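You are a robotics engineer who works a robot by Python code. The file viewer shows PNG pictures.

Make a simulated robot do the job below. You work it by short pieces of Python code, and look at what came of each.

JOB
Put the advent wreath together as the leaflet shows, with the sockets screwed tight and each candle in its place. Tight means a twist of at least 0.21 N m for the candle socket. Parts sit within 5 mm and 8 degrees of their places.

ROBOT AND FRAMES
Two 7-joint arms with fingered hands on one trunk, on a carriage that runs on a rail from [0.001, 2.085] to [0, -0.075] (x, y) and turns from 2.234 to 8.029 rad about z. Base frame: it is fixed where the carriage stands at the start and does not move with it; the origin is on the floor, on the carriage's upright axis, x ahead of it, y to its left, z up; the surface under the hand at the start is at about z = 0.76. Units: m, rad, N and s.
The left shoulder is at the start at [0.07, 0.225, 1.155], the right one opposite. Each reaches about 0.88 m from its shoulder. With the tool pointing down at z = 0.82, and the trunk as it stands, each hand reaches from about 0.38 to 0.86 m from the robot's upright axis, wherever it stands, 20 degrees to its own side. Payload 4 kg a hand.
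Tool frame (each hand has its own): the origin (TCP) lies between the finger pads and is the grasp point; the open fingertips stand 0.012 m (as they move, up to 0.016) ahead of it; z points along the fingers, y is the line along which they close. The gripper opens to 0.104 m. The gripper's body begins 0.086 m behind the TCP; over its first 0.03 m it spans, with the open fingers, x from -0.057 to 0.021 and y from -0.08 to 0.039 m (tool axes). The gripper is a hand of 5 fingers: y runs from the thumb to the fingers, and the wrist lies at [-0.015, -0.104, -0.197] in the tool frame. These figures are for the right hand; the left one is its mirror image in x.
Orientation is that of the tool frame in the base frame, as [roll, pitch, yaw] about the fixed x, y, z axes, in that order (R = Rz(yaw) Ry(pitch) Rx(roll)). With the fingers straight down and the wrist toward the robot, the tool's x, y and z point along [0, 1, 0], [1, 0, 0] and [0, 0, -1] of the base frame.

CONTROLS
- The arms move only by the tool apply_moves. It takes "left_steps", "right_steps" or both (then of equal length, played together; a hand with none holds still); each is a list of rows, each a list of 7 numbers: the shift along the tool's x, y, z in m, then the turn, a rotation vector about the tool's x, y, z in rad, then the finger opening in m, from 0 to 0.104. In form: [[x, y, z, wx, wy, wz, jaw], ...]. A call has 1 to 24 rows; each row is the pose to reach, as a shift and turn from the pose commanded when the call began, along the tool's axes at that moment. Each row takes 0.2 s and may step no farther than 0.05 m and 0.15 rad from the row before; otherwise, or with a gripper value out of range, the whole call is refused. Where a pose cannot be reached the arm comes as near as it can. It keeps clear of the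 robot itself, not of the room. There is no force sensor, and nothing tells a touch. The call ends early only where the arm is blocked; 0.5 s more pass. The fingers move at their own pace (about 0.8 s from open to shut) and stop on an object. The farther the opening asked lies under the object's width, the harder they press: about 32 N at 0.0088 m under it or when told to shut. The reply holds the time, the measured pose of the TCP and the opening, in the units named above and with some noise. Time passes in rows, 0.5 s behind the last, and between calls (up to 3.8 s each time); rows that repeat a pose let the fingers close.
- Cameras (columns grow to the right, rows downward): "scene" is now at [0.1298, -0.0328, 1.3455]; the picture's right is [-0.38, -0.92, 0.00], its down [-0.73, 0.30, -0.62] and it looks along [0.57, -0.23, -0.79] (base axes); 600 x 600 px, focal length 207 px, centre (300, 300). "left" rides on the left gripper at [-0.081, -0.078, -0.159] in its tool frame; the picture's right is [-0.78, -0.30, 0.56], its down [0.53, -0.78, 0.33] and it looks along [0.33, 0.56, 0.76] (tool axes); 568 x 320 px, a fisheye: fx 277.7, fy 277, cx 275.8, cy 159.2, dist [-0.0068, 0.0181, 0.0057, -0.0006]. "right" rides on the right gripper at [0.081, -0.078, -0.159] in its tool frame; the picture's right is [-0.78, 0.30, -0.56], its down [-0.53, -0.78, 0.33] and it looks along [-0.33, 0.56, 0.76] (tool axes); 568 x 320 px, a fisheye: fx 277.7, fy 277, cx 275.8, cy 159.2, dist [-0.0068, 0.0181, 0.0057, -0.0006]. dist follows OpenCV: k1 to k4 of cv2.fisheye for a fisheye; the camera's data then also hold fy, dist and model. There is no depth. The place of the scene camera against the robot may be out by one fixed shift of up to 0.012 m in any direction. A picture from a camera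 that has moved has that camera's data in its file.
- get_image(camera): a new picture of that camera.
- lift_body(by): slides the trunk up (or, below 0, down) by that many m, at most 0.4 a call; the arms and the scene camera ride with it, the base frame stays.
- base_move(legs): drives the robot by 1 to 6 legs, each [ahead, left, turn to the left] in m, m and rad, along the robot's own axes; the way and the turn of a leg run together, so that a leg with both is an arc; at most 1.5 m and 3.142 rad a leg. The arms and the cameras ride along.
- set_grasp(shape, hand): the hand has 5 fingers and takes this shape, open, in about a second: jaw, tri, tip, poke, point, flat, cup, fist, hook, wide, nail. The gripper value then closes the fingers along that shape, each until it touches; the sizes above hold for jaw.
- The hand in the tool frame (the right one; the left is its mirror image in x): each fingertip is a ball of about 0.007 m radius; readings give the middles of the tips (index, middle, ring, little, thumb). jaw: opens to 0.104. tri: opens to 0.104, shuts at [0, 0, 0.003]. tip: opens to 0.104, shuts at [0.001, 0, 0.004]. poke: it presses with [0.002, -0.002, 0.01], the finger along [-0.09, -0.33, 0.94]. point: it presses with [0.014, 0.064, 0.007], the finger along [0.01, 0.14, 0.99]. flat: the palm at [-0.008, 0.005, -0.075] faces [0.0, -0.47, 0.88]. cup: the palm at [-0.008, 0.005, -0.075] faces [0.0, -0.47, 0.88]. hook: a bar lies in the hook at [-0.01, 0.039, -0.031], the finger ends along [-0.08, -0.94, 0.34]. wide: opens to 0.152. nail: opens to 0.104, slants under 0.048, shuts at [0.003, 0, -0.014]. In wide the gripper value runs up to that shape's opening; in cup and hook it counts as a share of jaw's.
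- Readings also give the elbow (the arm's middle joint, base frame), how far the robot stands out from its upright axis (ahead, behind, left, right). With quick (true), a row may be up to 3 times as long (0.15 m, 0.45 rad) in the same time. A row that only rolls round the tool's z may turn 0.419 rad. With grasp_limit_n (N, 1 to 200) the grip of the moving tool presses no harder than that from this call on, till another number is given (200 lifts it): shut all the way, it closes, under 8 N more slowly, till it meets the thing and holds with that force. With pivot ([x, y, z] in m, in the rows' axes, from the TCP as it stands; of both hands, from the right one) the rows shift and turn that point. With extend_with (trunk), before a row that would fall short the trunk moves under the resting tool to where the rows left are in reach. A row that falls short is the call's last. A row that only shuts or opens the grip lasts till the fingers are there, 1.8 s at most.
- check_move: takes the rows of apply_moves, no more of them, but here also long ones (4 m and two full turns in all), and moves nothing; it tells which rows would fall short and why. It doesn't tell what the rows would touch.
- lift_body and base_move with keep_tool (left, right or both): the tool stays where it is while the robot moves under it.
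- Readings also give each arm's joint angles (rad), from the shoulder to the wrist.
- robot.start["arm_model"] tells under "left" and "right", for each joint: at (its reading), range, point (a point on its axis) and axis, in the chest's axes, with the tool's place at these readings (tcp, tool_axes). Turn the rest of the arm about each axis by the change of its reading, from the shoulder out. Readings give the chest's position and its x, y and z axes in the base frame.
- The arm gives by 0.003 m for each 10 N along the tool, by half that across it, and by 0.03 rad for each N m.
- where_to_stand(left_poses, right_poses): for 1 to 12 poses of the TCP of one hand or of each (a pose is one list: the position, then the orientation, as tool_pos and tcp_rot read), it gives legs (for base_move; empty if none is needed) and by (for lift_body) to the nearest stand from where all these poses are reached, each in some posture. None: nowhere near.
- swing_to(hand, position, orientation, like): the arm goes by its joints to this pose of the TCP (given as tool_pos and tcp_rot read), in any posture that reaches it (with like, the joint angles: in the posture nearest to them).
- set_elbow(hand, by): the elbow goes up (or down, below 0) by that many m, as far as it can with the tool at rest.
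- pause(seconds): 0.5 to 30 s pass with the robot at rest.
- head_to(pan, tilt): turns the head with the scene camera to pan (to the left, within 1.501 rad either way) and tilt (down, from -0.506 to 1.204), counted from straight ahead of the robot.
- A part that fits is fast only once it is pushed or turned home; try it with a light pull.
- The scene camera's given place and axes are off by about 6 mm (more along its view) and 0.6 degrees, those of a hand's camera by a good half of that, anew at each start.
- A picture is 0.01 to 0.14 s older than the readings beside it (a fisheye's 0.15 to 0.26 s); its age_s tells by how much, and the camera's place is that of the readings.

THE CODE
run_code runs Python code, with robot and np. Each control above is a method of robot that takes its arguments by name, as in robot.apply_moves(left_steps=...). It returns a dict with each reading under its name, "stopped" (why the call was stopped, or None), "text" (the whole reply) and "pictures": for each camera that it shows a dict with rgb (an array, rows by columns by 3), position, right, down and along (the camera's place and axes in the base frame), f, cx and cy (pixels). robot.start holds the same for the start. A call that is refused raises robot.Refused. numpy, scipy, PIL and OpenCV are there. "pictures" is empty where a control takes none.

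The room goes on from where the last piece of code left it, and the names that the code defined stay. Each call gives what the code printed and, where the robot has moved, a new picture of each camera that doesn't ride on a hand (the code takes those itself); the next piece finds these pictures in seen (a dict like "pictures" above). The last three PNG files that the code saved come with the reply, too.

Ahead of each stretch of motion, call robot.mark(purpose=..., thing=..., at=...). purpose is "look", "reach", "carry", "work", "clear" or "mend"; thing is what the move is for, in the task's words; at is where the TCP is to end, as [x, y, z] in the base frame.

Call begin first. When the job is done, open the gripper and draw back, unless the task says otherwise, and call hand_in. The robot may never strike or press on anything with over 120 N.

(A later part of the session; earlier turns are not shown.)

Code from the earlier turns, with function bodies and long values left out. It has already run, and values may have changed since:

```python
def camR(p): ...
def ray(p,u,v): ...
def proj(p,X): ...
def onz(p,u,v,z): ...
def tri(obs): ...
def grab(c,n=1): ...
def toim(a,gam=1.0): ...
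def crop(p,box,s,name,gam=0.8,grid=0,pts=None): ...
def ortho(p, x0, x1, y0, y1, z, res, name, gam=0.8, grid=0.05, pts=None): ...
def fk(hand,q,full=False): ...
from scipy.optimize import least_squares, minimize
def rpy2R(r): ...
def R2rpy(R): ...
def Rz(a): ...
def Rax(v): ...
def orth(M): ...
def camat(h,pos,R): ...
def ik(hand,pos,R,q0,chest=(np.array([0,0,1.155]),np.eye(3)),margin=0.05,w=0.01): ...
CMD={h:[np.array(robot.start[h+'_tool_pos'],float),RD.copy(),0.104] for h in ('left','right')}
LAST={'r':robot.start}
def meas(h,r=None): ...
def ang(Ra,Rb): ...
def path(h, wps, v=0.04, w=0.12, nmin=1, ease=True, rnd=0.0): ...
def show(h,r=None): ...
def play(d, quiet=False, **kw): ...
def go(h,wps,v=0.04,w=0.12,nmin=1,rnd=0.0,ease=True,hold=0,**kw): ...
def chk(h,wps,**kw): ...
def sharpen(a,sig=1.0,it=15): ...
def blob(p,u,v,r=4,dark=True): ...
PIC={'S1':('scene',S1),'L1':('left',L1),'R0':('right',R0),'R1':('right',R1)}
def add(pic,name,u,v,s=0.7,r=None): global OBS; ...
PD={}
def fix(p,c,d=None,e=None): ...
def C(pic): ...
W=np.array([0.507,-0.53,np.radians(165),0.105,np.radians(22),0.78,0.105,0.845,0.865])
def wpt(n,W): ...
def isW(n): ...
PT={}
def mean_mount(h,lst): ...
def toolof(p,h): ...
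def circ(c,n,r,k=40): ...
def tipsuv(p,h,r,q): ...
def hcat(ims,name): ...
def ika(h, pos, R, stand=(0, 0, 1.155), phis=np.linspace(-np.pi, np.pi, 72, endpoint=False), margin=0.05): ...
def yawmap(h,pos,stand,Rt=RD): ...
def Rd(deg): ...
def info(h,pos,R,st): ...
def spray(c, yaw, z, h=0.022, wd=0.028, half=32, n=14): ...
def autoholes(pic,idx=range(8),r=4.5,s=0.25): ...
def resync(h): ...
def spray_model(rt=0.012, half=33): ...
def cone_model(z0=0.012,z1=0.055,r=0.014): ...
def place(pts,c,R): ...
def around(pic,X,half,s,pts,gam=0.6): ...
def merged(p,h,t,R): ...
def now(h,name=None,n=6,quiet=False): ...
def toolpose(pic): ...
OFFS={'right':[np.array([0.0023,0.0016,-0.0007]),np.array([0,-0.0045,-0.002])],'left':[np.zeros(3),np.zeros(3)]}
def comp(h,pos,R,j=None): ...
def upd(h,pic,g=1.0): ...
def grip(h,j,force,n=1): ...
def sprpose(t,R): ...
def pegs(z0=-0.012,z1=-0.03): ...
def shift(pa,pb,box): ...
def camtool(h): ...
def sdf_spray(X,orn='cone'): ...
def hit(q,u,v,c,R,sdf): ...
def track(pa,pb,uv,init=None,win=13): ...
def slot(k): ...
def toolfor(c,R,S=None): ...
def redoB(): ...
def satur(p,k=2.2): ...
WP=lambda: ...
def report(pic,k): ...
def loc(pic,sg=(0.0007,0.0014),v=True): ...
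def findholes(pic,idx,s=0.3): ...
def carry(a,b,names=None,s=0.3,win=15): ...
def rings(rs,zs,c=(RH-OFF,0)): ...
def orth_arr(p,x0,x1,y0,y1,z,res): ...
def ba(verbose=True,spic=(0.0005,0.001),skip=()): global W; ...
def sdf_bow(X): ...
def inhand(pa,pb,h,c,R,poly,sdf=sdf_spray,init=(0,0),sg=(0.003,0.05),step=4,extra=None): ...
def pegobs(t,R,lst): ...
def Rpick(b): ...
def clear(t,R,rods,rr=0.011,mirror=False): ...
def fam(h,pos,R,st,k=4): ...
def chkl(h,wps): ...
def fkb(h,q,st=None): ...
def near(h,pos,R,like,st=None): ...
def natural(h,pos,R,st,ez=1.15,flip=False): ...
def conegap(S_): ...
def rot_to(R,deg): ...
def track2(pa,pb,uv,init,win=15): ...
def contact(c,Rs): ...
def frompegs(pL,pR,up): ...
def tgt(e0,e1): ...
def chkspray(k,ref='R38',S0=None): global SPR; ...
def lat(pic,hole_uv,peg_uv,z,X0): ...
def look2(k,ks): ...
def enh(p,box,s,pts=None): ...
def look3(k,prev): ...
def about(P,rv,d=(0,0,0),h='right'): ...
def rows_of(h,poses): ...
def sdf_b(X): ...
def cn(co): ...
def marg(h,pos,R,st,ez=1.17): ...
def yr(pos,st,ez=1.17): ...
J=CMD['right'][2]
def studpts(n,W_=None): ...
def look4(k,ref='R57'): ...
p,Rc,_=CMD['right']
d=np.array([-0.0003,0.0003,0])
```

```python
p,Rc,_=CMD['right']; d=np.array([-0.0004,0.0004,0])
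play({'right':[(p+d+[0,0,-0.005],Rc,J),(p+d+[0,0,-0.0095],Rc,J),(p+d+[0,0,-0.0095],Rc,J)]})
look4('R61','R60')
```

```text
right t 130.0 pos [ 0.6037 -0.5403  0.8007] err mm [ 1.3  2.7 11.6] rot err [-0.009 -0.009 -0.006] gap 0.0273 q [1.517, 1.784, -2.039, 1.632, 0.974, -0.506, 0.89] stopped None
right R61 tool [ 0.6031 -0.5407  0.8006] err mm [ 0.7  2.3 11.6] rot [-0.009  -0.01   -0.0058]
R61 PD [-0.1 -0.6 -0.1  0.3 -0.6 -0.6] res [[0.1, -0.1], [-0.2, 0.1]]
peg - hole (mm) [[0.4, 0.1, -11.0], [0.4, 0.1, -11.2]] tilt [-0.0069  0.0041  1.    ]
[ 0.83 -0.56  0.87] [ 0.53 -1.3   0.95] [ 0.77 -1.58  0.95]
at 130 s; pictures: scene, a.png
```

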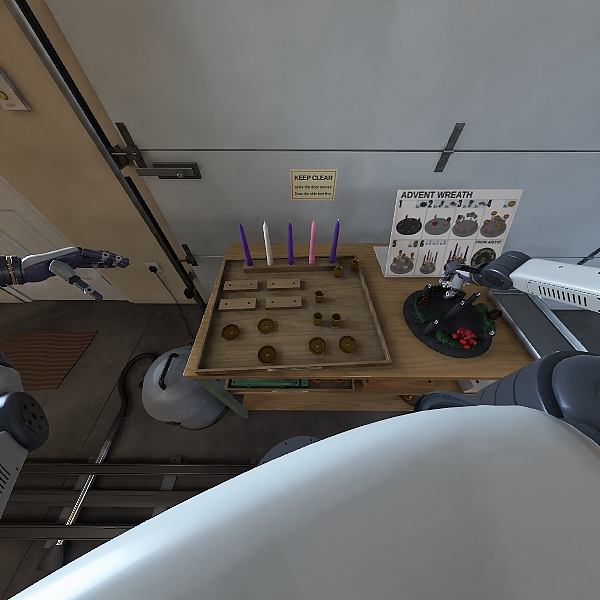

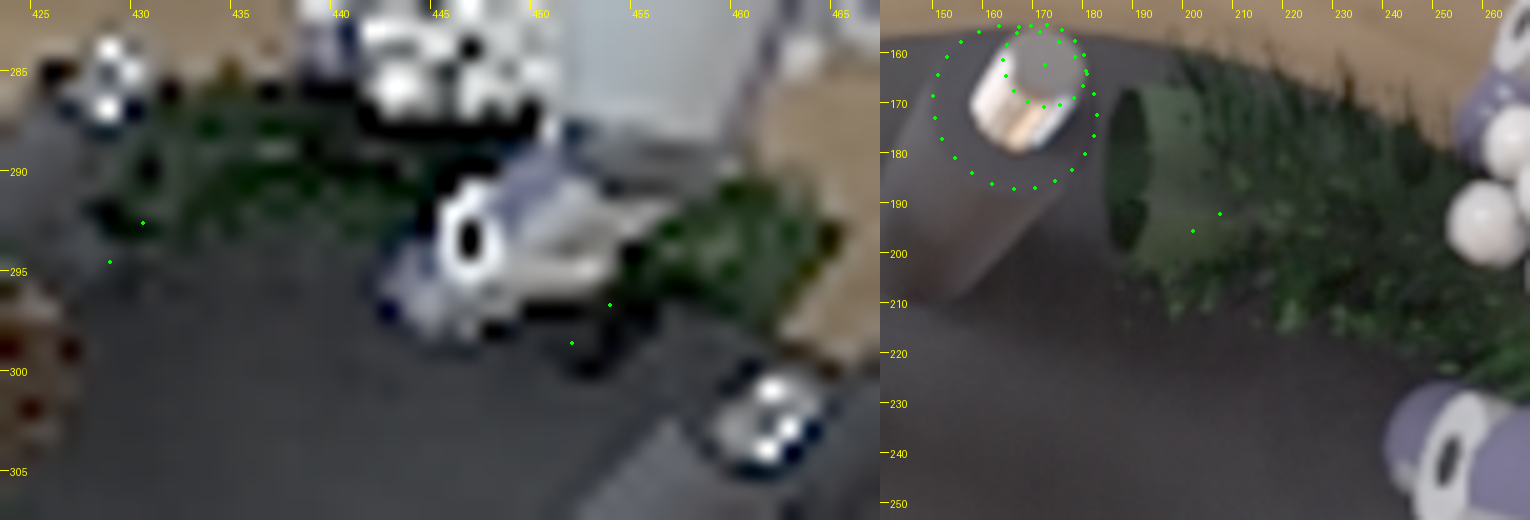

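```python
def pl(X,r0=0.0275,h=0.008,r1=None): return np.r_[circ(X+[0,0,h],[0,0,1],r0,36),circ(X+[0,0,-0.0015],[0,0,1],r1 or r0,36),circ(X,[0,0,1],0.0045,10)]
hcat([around('R53',PT['d1'],32,9,None,gam=0.7),around('R53',PT['d2'],32,9,None,gam=0.7),around('R56',PT['d1'],32,9,None,gam=0.7)],'a.png')
hcat([around('R53',PT['d1'],32,9,pl(PT['d1']),gam=0.7),around('R53',PT['d2'],32,9,pl(PT['d2']),gam=0.7),around('L14',PT['d0'],24,12,pl(PT['d0']),gam=0.7)],'b.png')
print([ (k,[ (n_,proj(C(k),PT[n_]).round(0).tolist()) for n_ in ['d0','d1','d2','d3'] if 30<proj(C(k),PT[n_])[0]<540 and 20<proj(C(k),PT[n_])[1]<300]) for k in PIC if k[0]=='R' and k in PD][:30])
```

```text
[('R0', []), ('R1', []), ('R2', []), ('R3', []), ('R4', [('d1', [56.0, 224.0])]), ('R5', [('d1', [125.0, 268.0])]), ('R6', [('d1', [136.0, 273.0])]), ('R7', [('d1', [136.0, 275.0])]), ('R8', [('d1', [128.0, 269.0])]), ('R9', []), ('R10', []), ('R11', []), ('R12', []), ('R13', []), ('R14', []), ('R15', []), ('R16', []), ('R17', []), ('R20', []), ('R21', []), ('R22', []), ('R24', []), ('R25', []), ('R26', []), ('R27', []), ('R28', []), ('R29', []), ('R30', []), ('R31', []), ('R32', [])]
at 130 s; pictures: a.png, b.png
```

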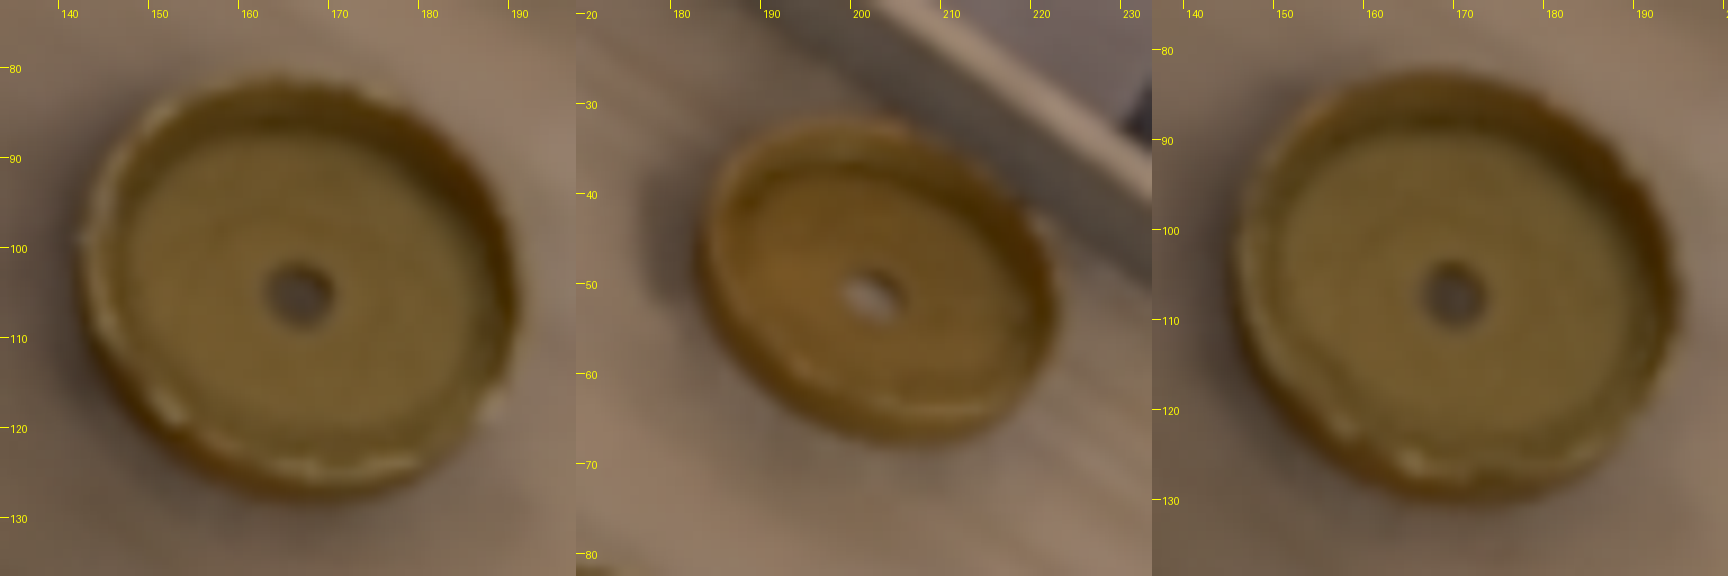

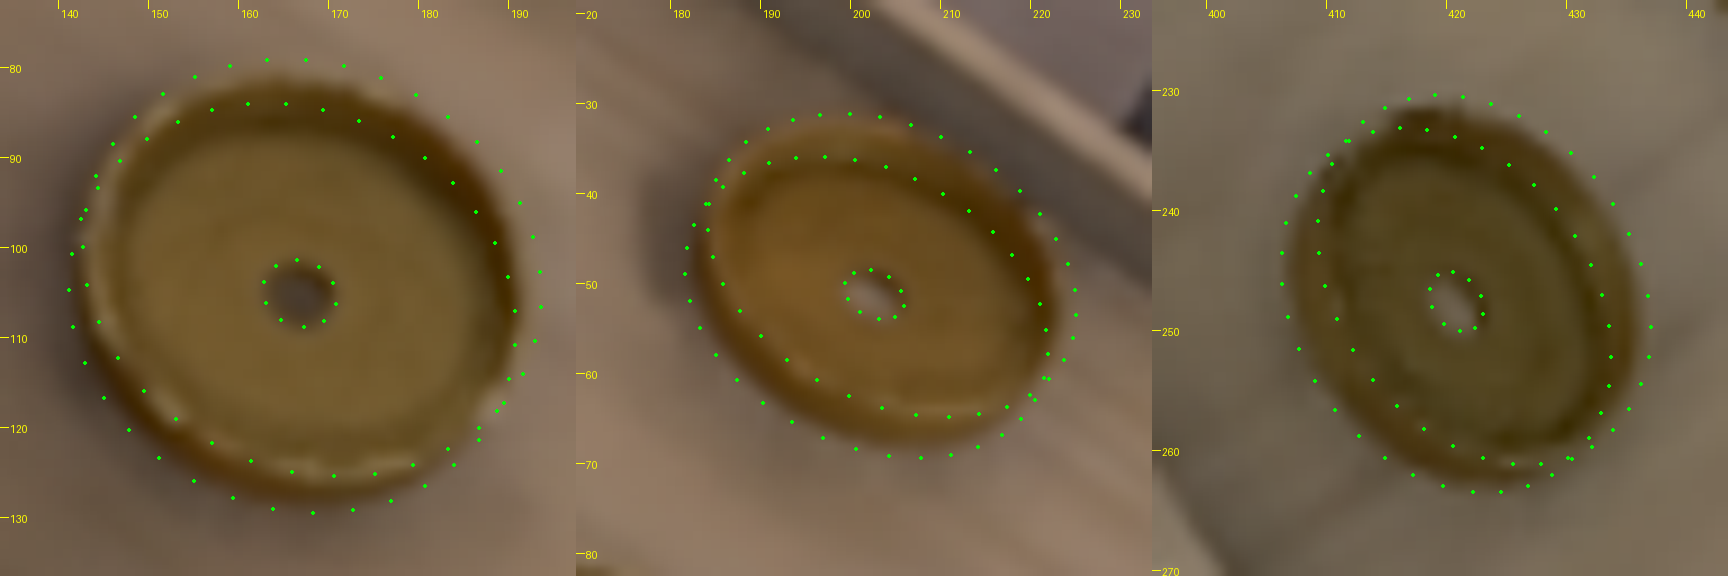

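```python
from scipy.spatial import ConvexHull
from scipy.ndimage import map_coordinates
def brass(p):
    a=np.asarray(p['rgb'],float)+3; return 1-a[...,2]/np.maximum(a[...,0],a[...,1])
def edgepts(pic,M,F=None,rng=4,thr=0.08):
    # silhouette points of a convex brass thing near the model points M
    q=C(pic); F=brass(q) if F is None else F; uv=proj(q,M); hv=uv[ConvexHull(uv).vertices]; out=[]
    n_=len(hv); L=np.r_[0,np.cumsum(np.linalg.norm(np.roll(hv,-1,0)-hv,axis=1))]
    for s in np.linspace(0,L[-1],48,endpoint=False):
        i=np.searchsorted(L,s,'right')-1; a,b=hv[i],hv[(i+1)%n_]; x=a+(b-a)*(s-L[i])/(L[i+1]-L[i]); d=(b-a)/np.linalg.norm(b-a); nr=np.array([d[1],-d[0]])
        ts=np.arange(-rng,rng+0.01,0.25); P_=x+ts[:,None]*nr
        if P_.min()<1 or P_[:,0].max()>F.shape[1]-2 or P_[:,1].max()>F.shape[0]-2: continue
        v=map_coordinates(F,[P_[:,1],P_[:,0]],order=1); g=-(v[4:]-v[:-4]); j=g.argmax()
        if g[j]>thr*0.5 and 0<j<len(g)-1 and v[:4].mean()-v[-4:].mean()>thr: out.append(P_[j+2])
    return np.array(out)
def hulldist(uv,P_):
    e=ConvexHull(uv).equations; return (P_@e[:,:2].T+e[:,2]).max(1)
def plm(X,Rp=0.026,h=0.0085,n=(0,0,1)):
    n=np.array(n,float); return np.r_[circ(X+n*h,n,Rp,60),circ(X,n,Rp,60)]   # X: bottom centre
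DP={k:PT[k]*[1,1,0]+[0,0,0.7695] for k in ['d0','d1','d2','d3']}; DP['d4']=onz(C('S18'),414,344.8,0.771)*[1,1,0]+[0,0,0.7695]
views=[('R53','d1'),('R53','d2'),('R56','d1'),('R56','d2'),('R54','d1'),('L14','d0'),('L14','d1'),('L14','d2'),('L14','d3'),('L14','d4'),('R52','d1'),('R52','d3'),('R52','d0'),('S18','d0'),('S18','d1'),('S18','d2'),('S18','d3'),('S18','d4'),('S21','d3'),('S21','d4'),('S21','d2'),('S21','d0'),('S21','d1')]
EP={v:edgepts(v[0],plm(DP[v[1]]),rng=3) for v in views}; print({v:len(e) for v,e in EP.items()})
ks=sorted(DP)
def f(x):
    return np.concatenate([hulldist(proj(C(v[0]),plm(np.r_[x[3+2*ks.index(v[1]):][:2],x[0]],x[1],x[2])),e) for v,e in EP.items() if len(e)>5])
s=least_squares(f,np.r_[0.7695,0.026,0.0085,np.concatenate([DP[k][:2] for k in ks])],x_scale=0.001,loss='soft_l1',f_scale=0.5); print(s.x,np.std(s.fun))
for i,k in enumerate(ks): DP[k]=np.r_[s.x[3+2*i:][:2],s.x[0]]
print(tri([(C('L14'),542.3,203.5),(C('S18'),463,361.5)]))
for uv in [(268.5,372),(271.5,369),(458,361.3)]: print(onz(C('S18'),*uv,0.79))
```

```text
{('R53', 'd1'): 48, ('R53', 'd2'): 48, ('R56', 'd1'): 48, ('R56', 'd2'): 48, ('R54', 'd1'): 47, ('L14', 'd0'): 48, ('L14', 'd1'): 48, ('L14', 'd2'): 48, ('L14', 'd3'): 45, ('L14', 'd4'): 47, ('R52', 'd1'): 48, ('R52', 'd3'): 47, ('R52', 'd0'): 47, ('S18', 'd0'): 48, ('S18', 'd1'): 48, ('S18', 'd2'): 46, ('S18', 'd3'): 48, ('S18', 'd4'): 48, ('S21', 'd3'): 48, ('S21', 'd4'): 48, ('S21', 'd2'): 47, ('S21', 'd0'): 48, ('S21', 'd1'): 48}
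[ 0.7686  0.0256  0.0089  0.45    0.1729  0.4728  0.0664  0.3768  0.0534  0.4052 -0.0927  0.4103 -0.1834] 0.5437732579199199
(array([ 0.3577, -0.3025,  0.7746]), [array([0. , 0.1]), array([ 0. , -0.1])])
[0.3198 0.2394 0.79  ]
[0.3278 0.2322 0.79  ]
[ 0.3518 -0.2762  0.79  ]
at 130 s; pictures: none, as the robot has not moved
```

```python
RP,HP,ZF=0.0256,0.0089,0.7686
robot.mark(purpose='clear',thing='berry spray',at=[0.603,-0.54,0.89])
p,Rc,_=CMD['right']
play({'right':[(p+[0,0,0.008],Rc,0.056)]},quiet=True)
OFFS['right'][0]=np.array([0.0,0.003,0.003]); OFFS['right'][1]=np.array([-0.004,-0.002,-0.003])
g=DP['d4']+[0,0,0.0105]
wps=[(p+[0,0,0.095],Rc,0.058),([0.52,-0.40,0.91],Rd(30),0.064),comp('right',g+[0.01,-0.03,0.085],Rd(85),0.068),comp('right',g+[0,0,0.03],Rd(90),0.068)]
r=chk('right',wps+[comp('right',g,Rd(90),0.068)],v=0.04,w=0.14)
if 'every row' in r['text']:
    ps=path('right',wps,v=0.042,w=0.145,rnd=0.8); print(len(ps))
    play({'right':ps[:3]},quiet=True) if False else None
    robot.mark(purpose='reach',thing='drip plate',at=list(map(float,g)))
    play({'right':ps+[ps[-1]]})
    now('right','R62',n=8); PIC['S23']=('scene',grab('scene',16))
    crop(PIC['R62'][1],(0,0,400,320),4,'a.png',gam=0.65,grid=20,pts=proj(C('R62'),np.r_[plm(DP['d4'],RP,HP)[::3],plm(DP['d3'],RP,HP)[::3],[PT['s3'],PT['s4']]]))
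    around('S23',np.array([0.53,-0.52,0.8]),60,9,None).save('b.png')
```

```text
every row is in reach
right fingertips at the last pose, as now bent (base frame): [[0.404, -0.153, 0.774], [0.421, -0.152, 0.773], [0.437, -0.189, 0.842], [0.449, -0.19, 0.848], [0.413, -0.217, 0.775]]
18
right t 135.1 pos [ 0.4113 -0.1842  0.8082] err mm [1.  2.2 2.1] rot err [-0.003  0.002 -0.003] gap 0.0675 q [1.393, 1.531, -1.965, 2.251, 1.614, -0.574, -0.682] stopped None
right R62 tool [ 0.4105 -0.184   0.8084] err mm [0.2 2.4 2.4] rot [-0.0032  0.0024 -0.0043]
at 136 s; pictures: scene, a.png, b.png
```

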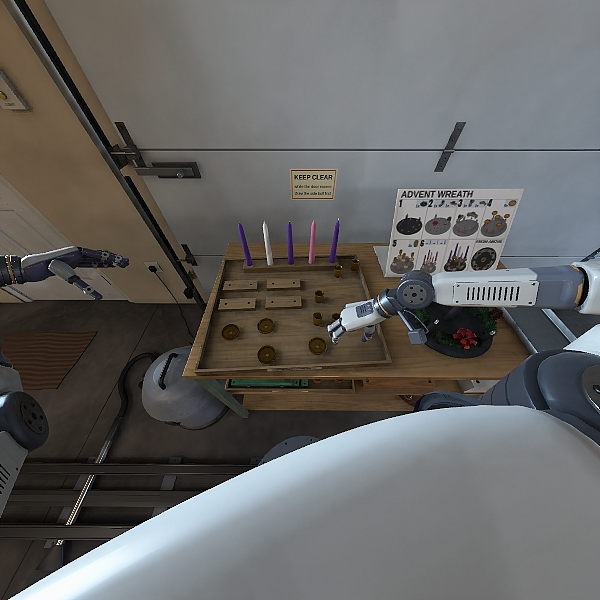

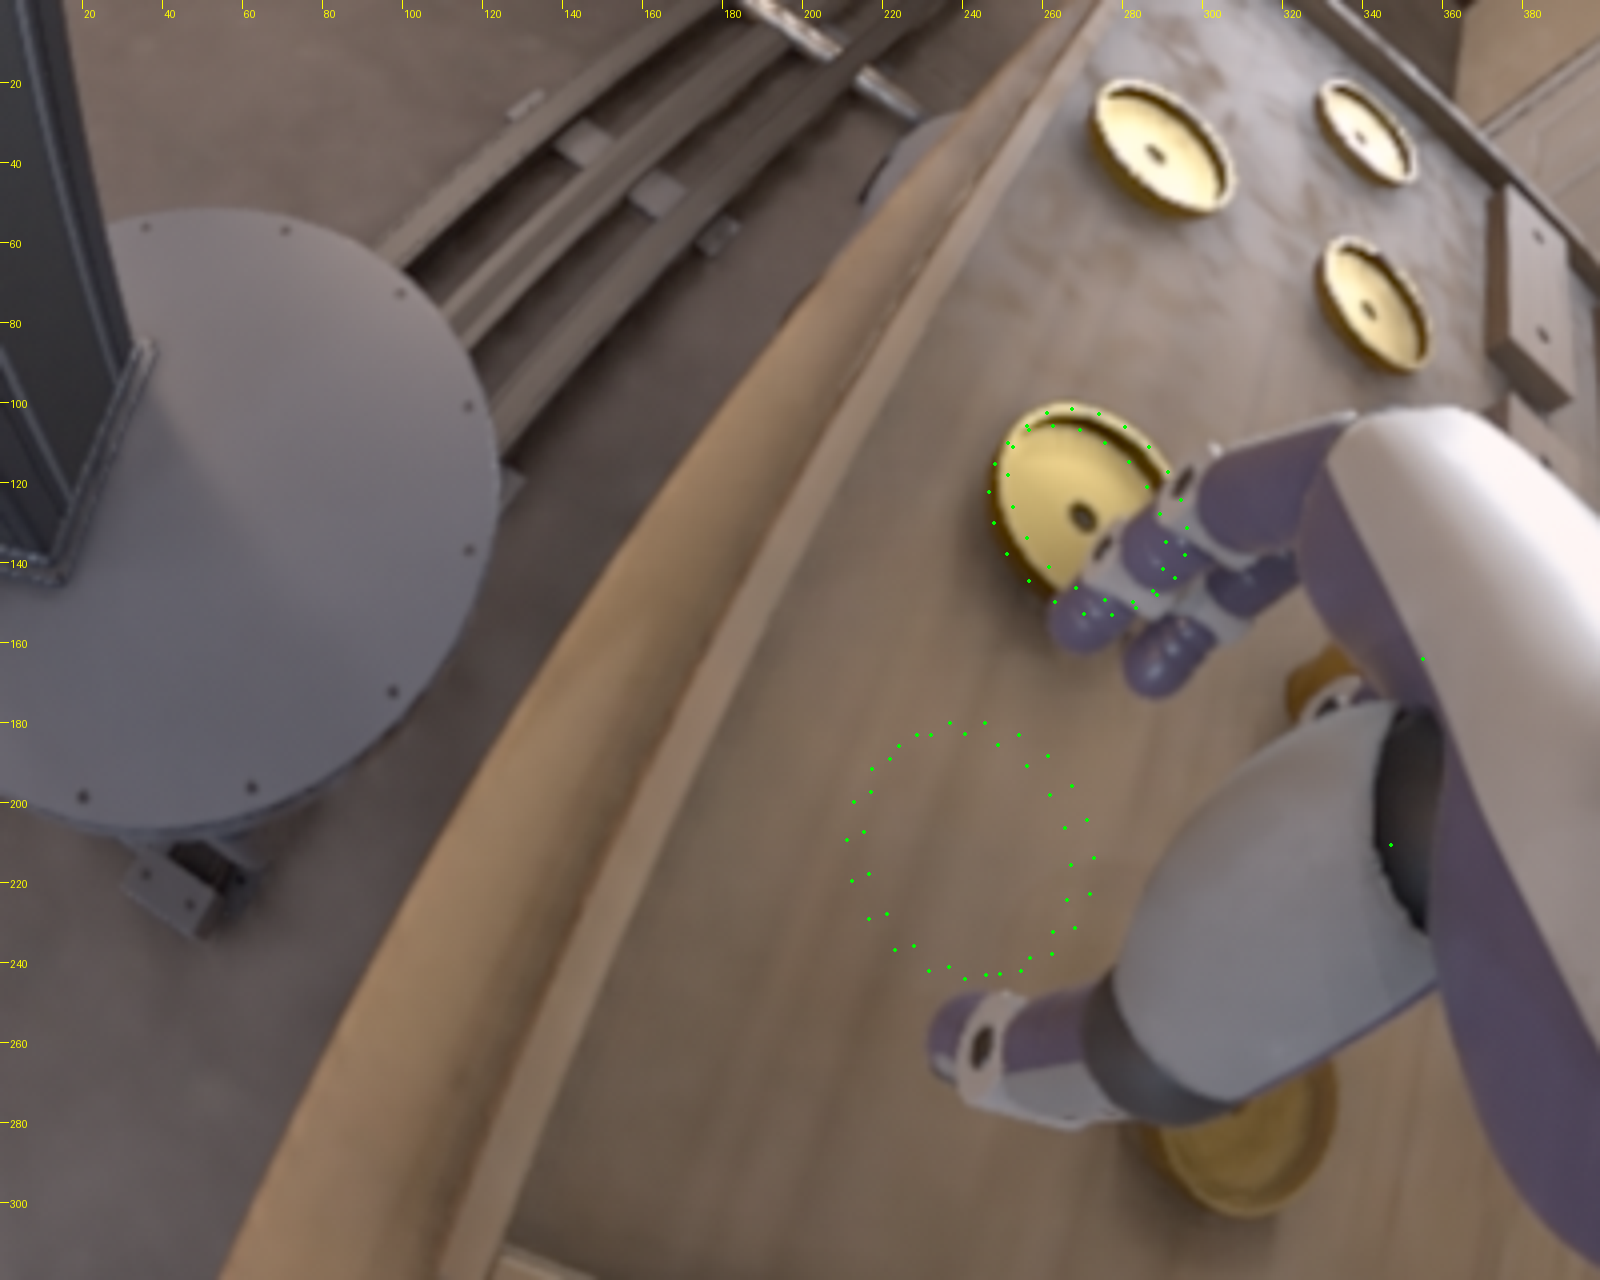

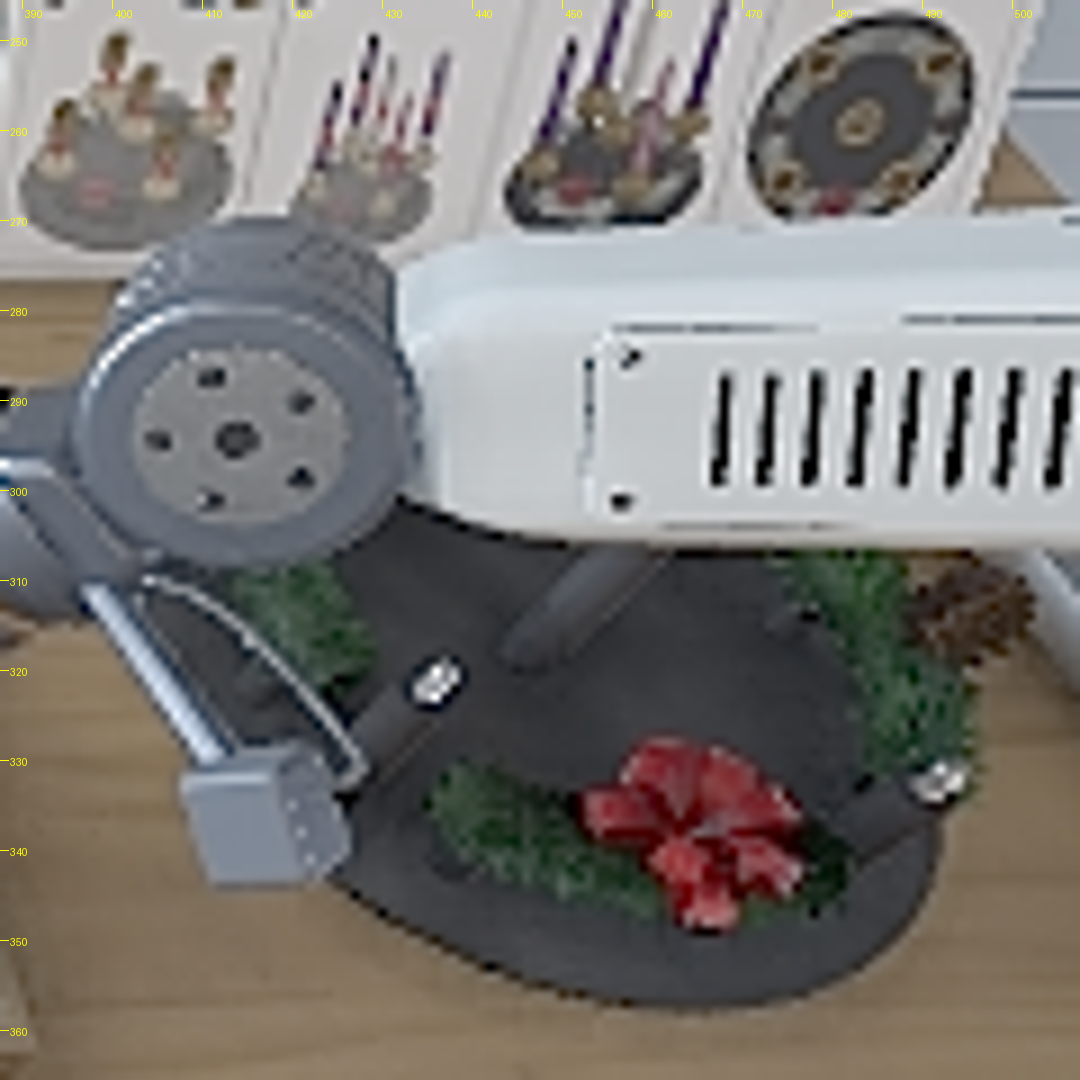

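```python
now('left','L15',n=10); now('right','R63',n=8)
print(onz(C('R62'),310,278,0.775), LAST['r']['right_fingertips'])
hcat([crop(PIC[k][1],(290,280,410,385),7,None,gam=0.7,grid=10) for k in ['S21','S22','S23']],'a.png')
hcat([crop(PIC[k][1],(430,120,568,260),6,None,gam=0.7,grid=10) for k in ['L14','L15']],'b.png')
crop(PIC['R63'][1],(200,160,400,320),6,'c.png',gam=0.6,grid=10)
```

```text
left L15 tool [0.5015 0.4393 0.9589] err mm [ 0.5  0.7 -1.1] rot [-0.0003 -0.0031  0.0008]
right R63 tool [ 0.4105 -0.184   0.8084] err mm [0.2 2.4 2.4] rot [-0.0032  0.0023 -0.0043]
[ 0.4917 -0.2096  0.775 ] [[0.0094, 0.0392, 0.0045], [-0.0088, 0.0405, 0.0043], [-0.0248, -0.0073, -0.0543], [-0.0367, -0.0082, -0.0618], [-0.0004, -0.0408, 0.0023]]
at 136 s; pictures: b.png, c.png
```

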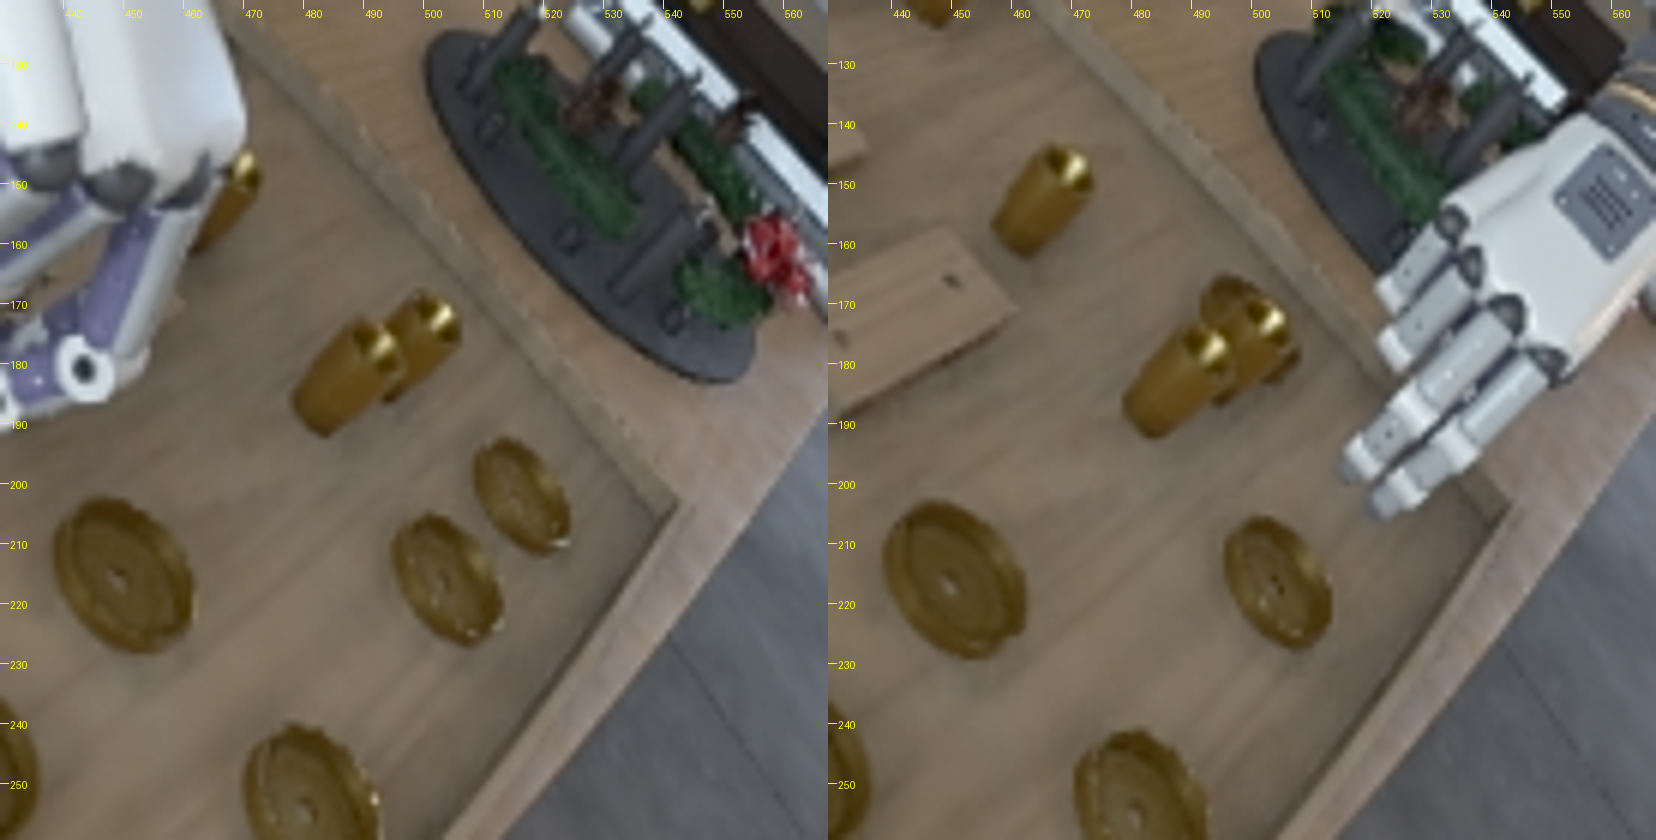

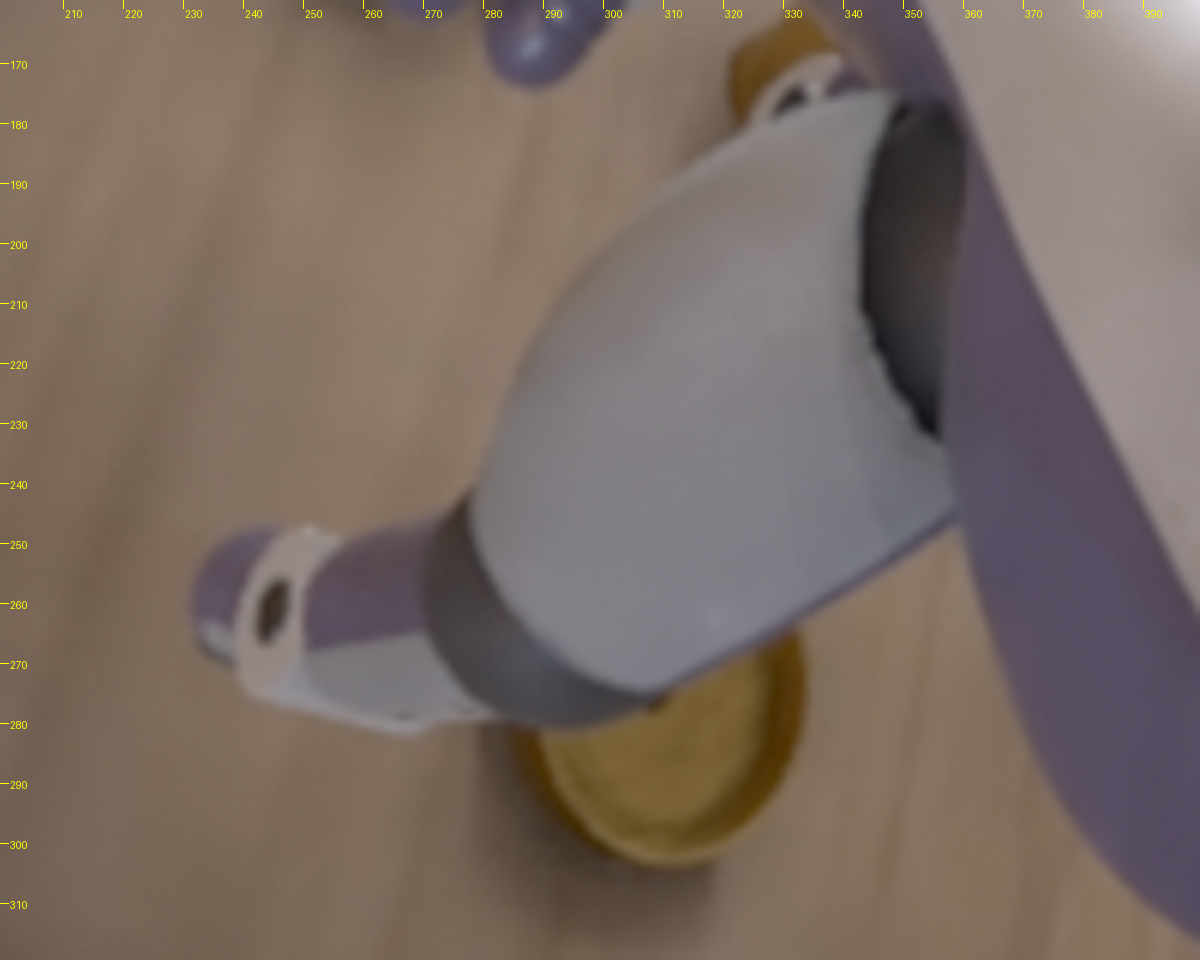

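```python
for n_,u_,v_ in [('d3',270,128.5),('d2',288.3,37.8),('d1',341.5,76.8),('d0',339.5,33.8)]: add('R62',n_,u_,v_,0.5)
loc('R62')
X0=onz(C('R62'),310,277,0.773); X0[2]=ZF
def fitplate(pic,X0,mask=None,free_z=False,rng=4,it=2,v=True):
    X=np.array(X0,float)
    for i in range(it):
        e=edgepts(pic,plm(X,RP,HP),rng=rng if i==0 else 2.5)
        if mask is not None: e=e[mask(e)]
        f=lambda x: hulldist(proj(C(pic),plm(np.r_[x[:2],x[2] if free_z else X[2]],RP,HP)),e)
        s=least_squares(f,X if free_z else X[:2],x_scale=0.001,loss='cauchy',f_scale=0.5); X[:len(s.x)]=s.x
    if v: print(pic,'plate',X,'n',len(e),'med',np.median(np.abs(s.fun)).round(2))
    return X,e
X4,e=fitplate('R62',X0,mask=lambda e:e[:,1]>281-(e[:,0]-300)*0.42)
DP['d4']=X4; upd('right','R62')
g=DP['d4']+[0,0,0.0105]
robot.mark(purpose='reach',thing='drip plate',at=list(map(float,g)))
wps=[([0.425,-0.195,0.835],Rd(75),0.068),([0.475,-0.21,0.835],Rd(42),0.068),comp('right',g+[0,0,0.028],Rd(35),0.068)]
r=chk('right',wps+[comp('right',g,Rd(35),0.068)],v=0.04,w=0.14)
if 'every row' in r['text']:
    go('right',wps,v=0.03,w=0.145,rnd=0.8,hold=1)
    now('right','R64',n=8)
    X4,e=fitplate('R64',X4)
    crop(PIC['R64'][1],(60,40,380,320),4,'a.png',gam=0.65,grid=20,pts=np.r_[e,proj(C('R64'),[X4+[0,0,0.002],PT['s3'],PT['s4']])])
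```

```text
R62 PD [ 0.6 -0.3  0.2 -0.1  0.4  0.1] res [[0.4, -0.5], [0.1, 0.2], [-0.2, 0.2], [-0.2, 0.1]]
R62 plate [ 0.4928 -0.2049  0.7686] n 21 med 0.27
offs [0.7 2.9 2.7] [-0.003   0.0021 -0.0046]
every row is in reach
right fingertips at the last pose, as now bent (base frame): [[0.521, -0.175, 0.775], [0.532, -0.189, 0.775], [0.502, -0.23, 0.834], [0.508, -0.24, 0.841], [0.46, -0.229, 0.775]]
right t 137.8 pos [ 0.4936 -0.2045  0.8049] err mm [1.5 3.3 0.5] rot err [-0.005  0.003 -0.005] gap 0.0675 q [1.347, 1.508, -1.937, 2.281, 0.557, -0.691, 1.009] stopped None
right R64 tool [ 0.494  -0.2047  0.8051] err mm [1.9 3.1 0.6] rot [-0.0045  0.0029 -0.0048]
R64 plate [ 0.4948 -0.2072  0.7686] n 10 med 0.56
at 138 s; pictures: scene, a.png
```

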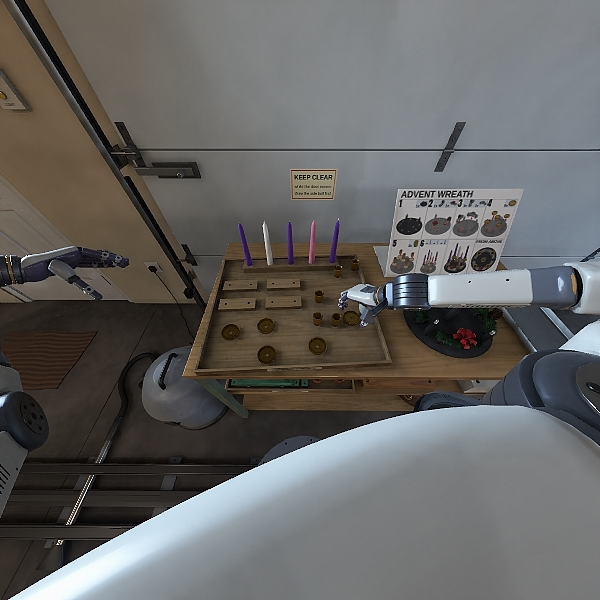

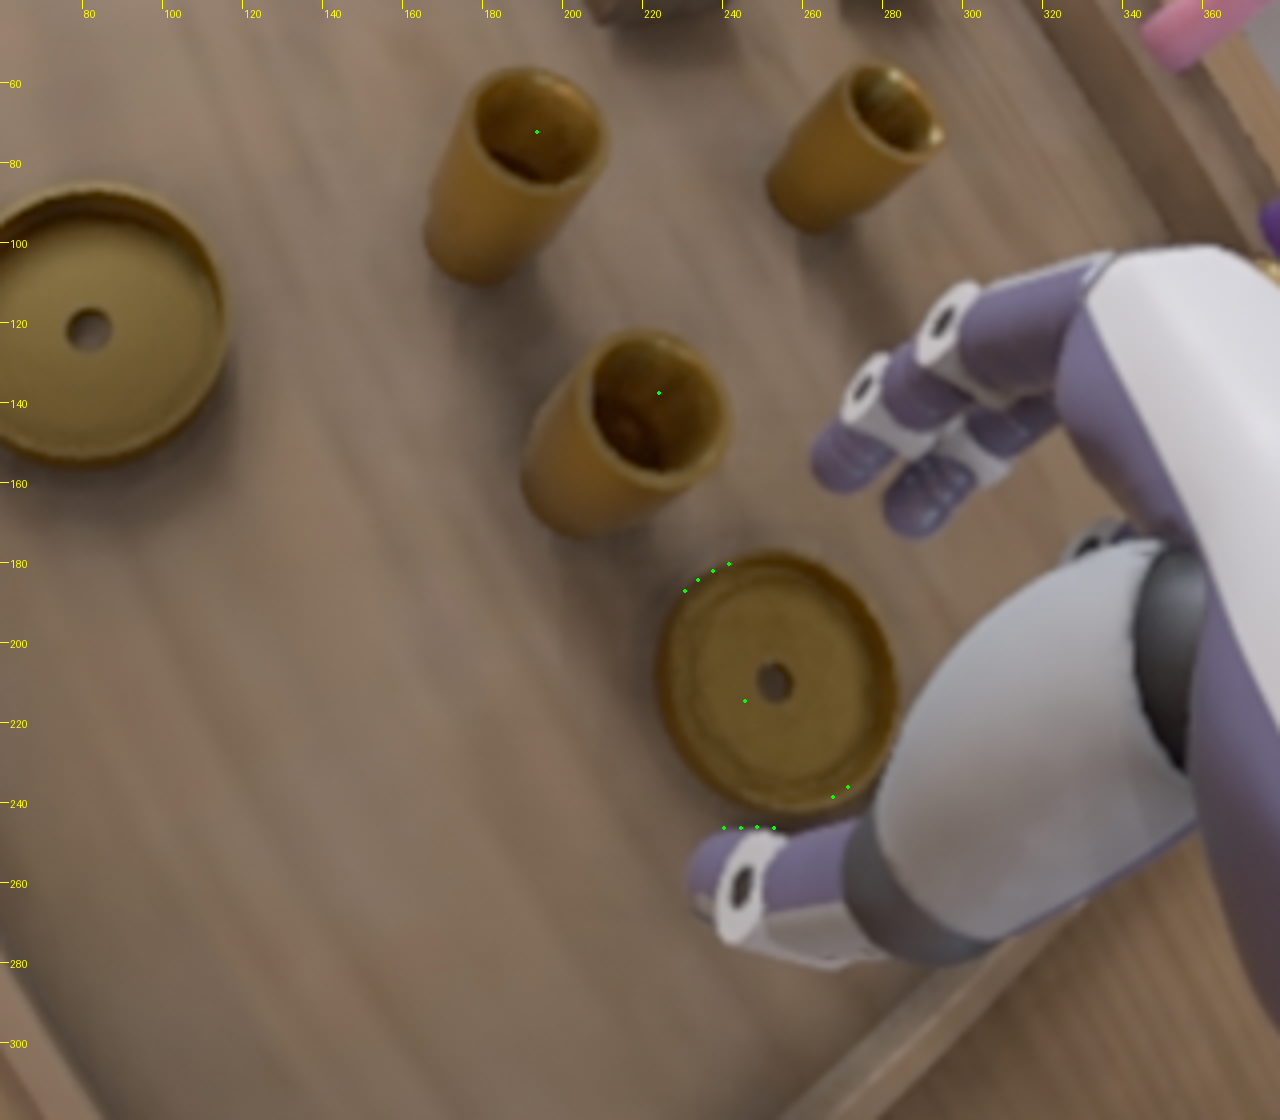

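```python
add('R64','d3',81.6,121.8,0.4,r=6); add('R64','s3',193.7,71,0.6); add('R64','s4',224,141.3,0.6); add('R64','s2',283.5,67.8,0.6)
ba(0); print(PD['R64']*1000,PT['s2'],PT['s3'],PT['s4'])
X0=onz(C('R64'),253,210,ZF+0.002); X0[2]=ZF
Xa,e=fitplate('R64',X0); fitplate('R64',X0,free_z=True); fitplate('R64',DP['d3']); fitplate('R64',DP['d3'],free_z=True)
now('left','L16',n=8); PIC['S24']=('scene',grab('scene',16))
hcat([around('R64',Xa,45,6,plm(Xa,RP,HP)[::2]),around('R62',Xa,45,6,plm(Xa,RP,HP)[::2]),around('S24',Xa,27,10,plm(Xa,RP,HP)[::4])],'a.png')
```

```text
[ 0.1091  0.3829  0.3371 -0.2514  0.2521 -0.2405] [ 0.5794 -0.106   0.8063] [ 0.4883 -0.0957  0.8066] [ 0.4857 -0.1534  0.8063]
R64 plate [ 0.5026 -0.2072  0.7686] n 42 med 0.23
R64 plate [ 0.5025 -0.2072  0.7689] n 43 med 0.2
R64 plate [ 0.4051 -0.095   0.7686] n 47 med 0.27
R64 plate [ 0.4052 -0.0947  0.7679] n 47 med 0.25
left L16 tool [0.5015 0.4393 0.9589] err mm [ 0.5  0.7 -1.1] rot [-0.0001 -0.0031  0.0008]
at 138 s; pictures: a.png
```

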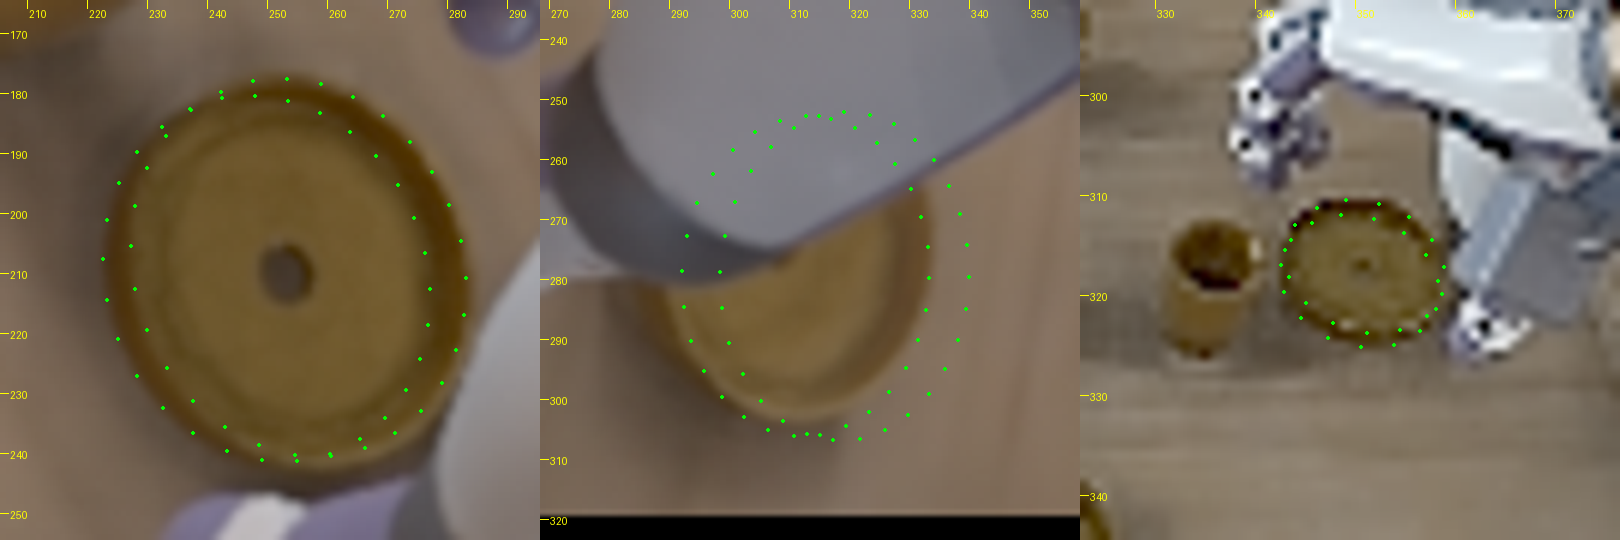

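```python
now('right','R65',n=6); fitplate('R65',Xa)
upd('right','R64'); DP['d4']=Xa
g=Xa+[0,0,0.0103]
go('right',[comp('right',g+[0,0,0.016],Rd(35),0.068),comp('right',g,Rd(35),0.066)],v=0.012,hold=1)
now('right','R66',n=6); Xb,e=fitplate('R66',Xa); Xc,e=fitplate('R66',Xa,free_z=True)
t,R=toolpose('R66'); print('plate in tool',R.T@(Xb-t),R.T@(Xc-t))
around('R66',Xb,70,6,plm(Xb,RP,HP)[::2]).save('a.png')
```

```text
right R65 tool [ 0.494  -0.2047  0.8051] err mm [1.9 3.1 0.6] rot [-0.0045  0.0029 -0.0048]
R65 plate [ 0.5027 -0.2069  0.7686] n 43 med 0.35
offs [2.1 2.6 0.3] [-0.005   0.0028 -0.0049]
right t 138.9 pos [ 0.5029 -0.2072  0.7802] err mm [2.3 2.7 1.6] rot err [-0.008  0.002 -0.003] gap 0.066 q [1.293, 1.463, -1.951, 2.21, 0.473, -0.639, 1.072] stopped None
right R66 tool [ 0.5028 -0.2073  0.7801] err mm [2.2 2.5 1.5] rot [-0.008   0.0024 -0.0024]
R66 plate [ 0.5031 -0.2072  0.7686] n 38 med 0.3
R66 plate [ 0.503  -0.2073  0.7688] n 38 med 0.31
plate in tool [-0.0001  0.0003  0.0115] [-0.      0.0002  0.0113]
at 139 s; pictures: scene, a.png
```

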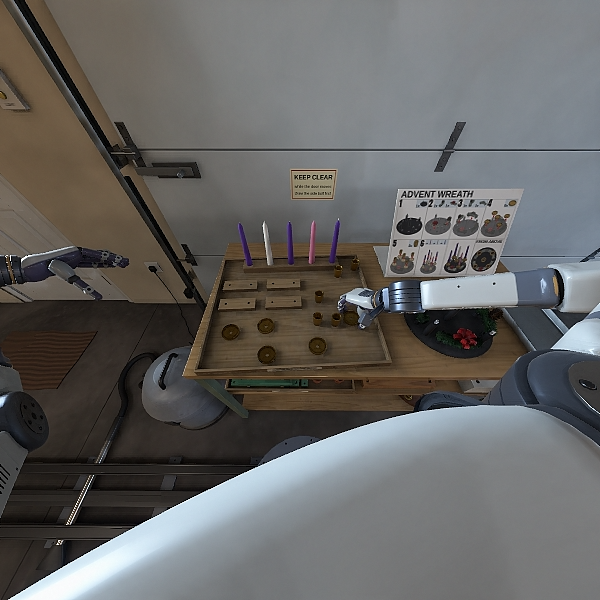

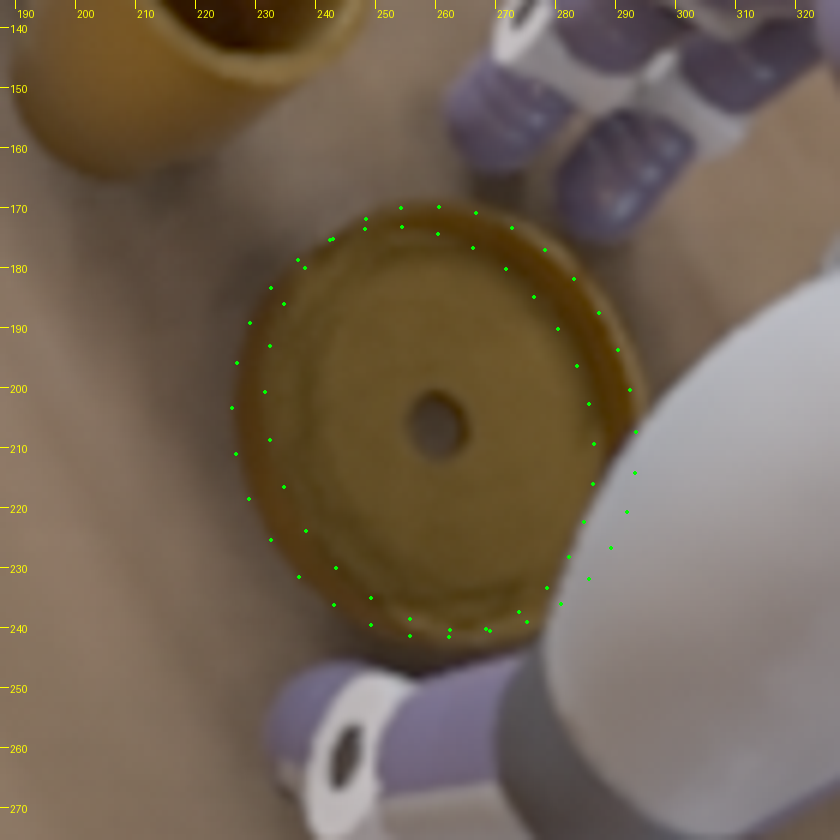

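```python
grip('right',0.0,14)
robot.mark(purpose='carry',thing='drip plate',at=list(map(float,wpt('p3',W))))
p,Rc,J=CMD['right']
OFFS['right'][0]=np.array([0.0005,0.003,0.002]); OFFS['right'][1]=np.array([-0.004,0.0,-0.004])
S_=wpt('p3',W)
wps=[(p+[0,0,0.012],Rc,J),(p+[0,0,0.05],Rc,J),([0.515,-0.30,0.89],Rd(35),J),([0.54,-0.48,0.905],Rd(30),J),comp('right',S_+[0,-0.0,0.06],Rd(25),J),comp('right',S_+[0,0,0.0115+0.012],Rd(25),J)]
r=chk('right',wps,v=0.04,w=0.14)
if 'every row' in r['text']:
    ps=[(p+[0,0,0.006],Rc,J)]+path('right',wps,v=0.04,w=0.14,rnd=0.7)[0:]
    ps=path('right',wps,v=0.036,w=0.14,rnd=0.7)
    play({'right':ps+[ps[-1]]})
    now('right','R67',n=10); PIC['S25']=('scene',grab('scene',16))
    t,R=toolpose('R67'); Xp=t+R@[0,0,0.0115]
    crop(PIC['R67'][1],(40,40,400,320),4,'a.png',gam=0.6,grid=20,pts=proj(C('R67'),np.r_[plm(Xp,RP,HP)[::3],WP()[8:]]))
```

```text
right t 140.6 pos [ 0.5029 -0.2073  0.7801] err mm [2.3 2.6 1.5] rot err [-0.008  0.002 -0.003] gap 0.0459 q [1.293, 1.463, -1.951, 2.21, 0.473, -0.639, 1.073] stopped None
[[0.0086, 0.0293, 0.0032], [-0.0089, 0.0297, 0.0037], [-0.0248, -0.0069, -0.0613], [-0.0359, -0.0083, -0.066], [-0.0004, -0.0317, 0.003]]
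every row is in reach
right fingertips at the last pose, as now bent (base frame): [[0.579, -0.585, 0.862], [0.587, -0.6, 0.862], [0.561, -0.631, 0.927], [0.564, -0.641, 0.932], [0.527, -0.619, 0.863]]
right t 144.4 pos [ 0.557  -0.6059  0.8659] err mm [0.2 1.9 3.4] rot err [-0.008 -0.003 -0.004] gap 0.0454 q [1.63, 1.95, -1.878, 1.379, 2.091, -0.833, -0.874] stopped None
right R67 tool [ 0.5568 -0.6057  0.8659] err mm [-0.   2.1  3.4] rot [-0.0084 -0.0033 -0.005 ]
at 144 s; pictures: scene, a.png
```

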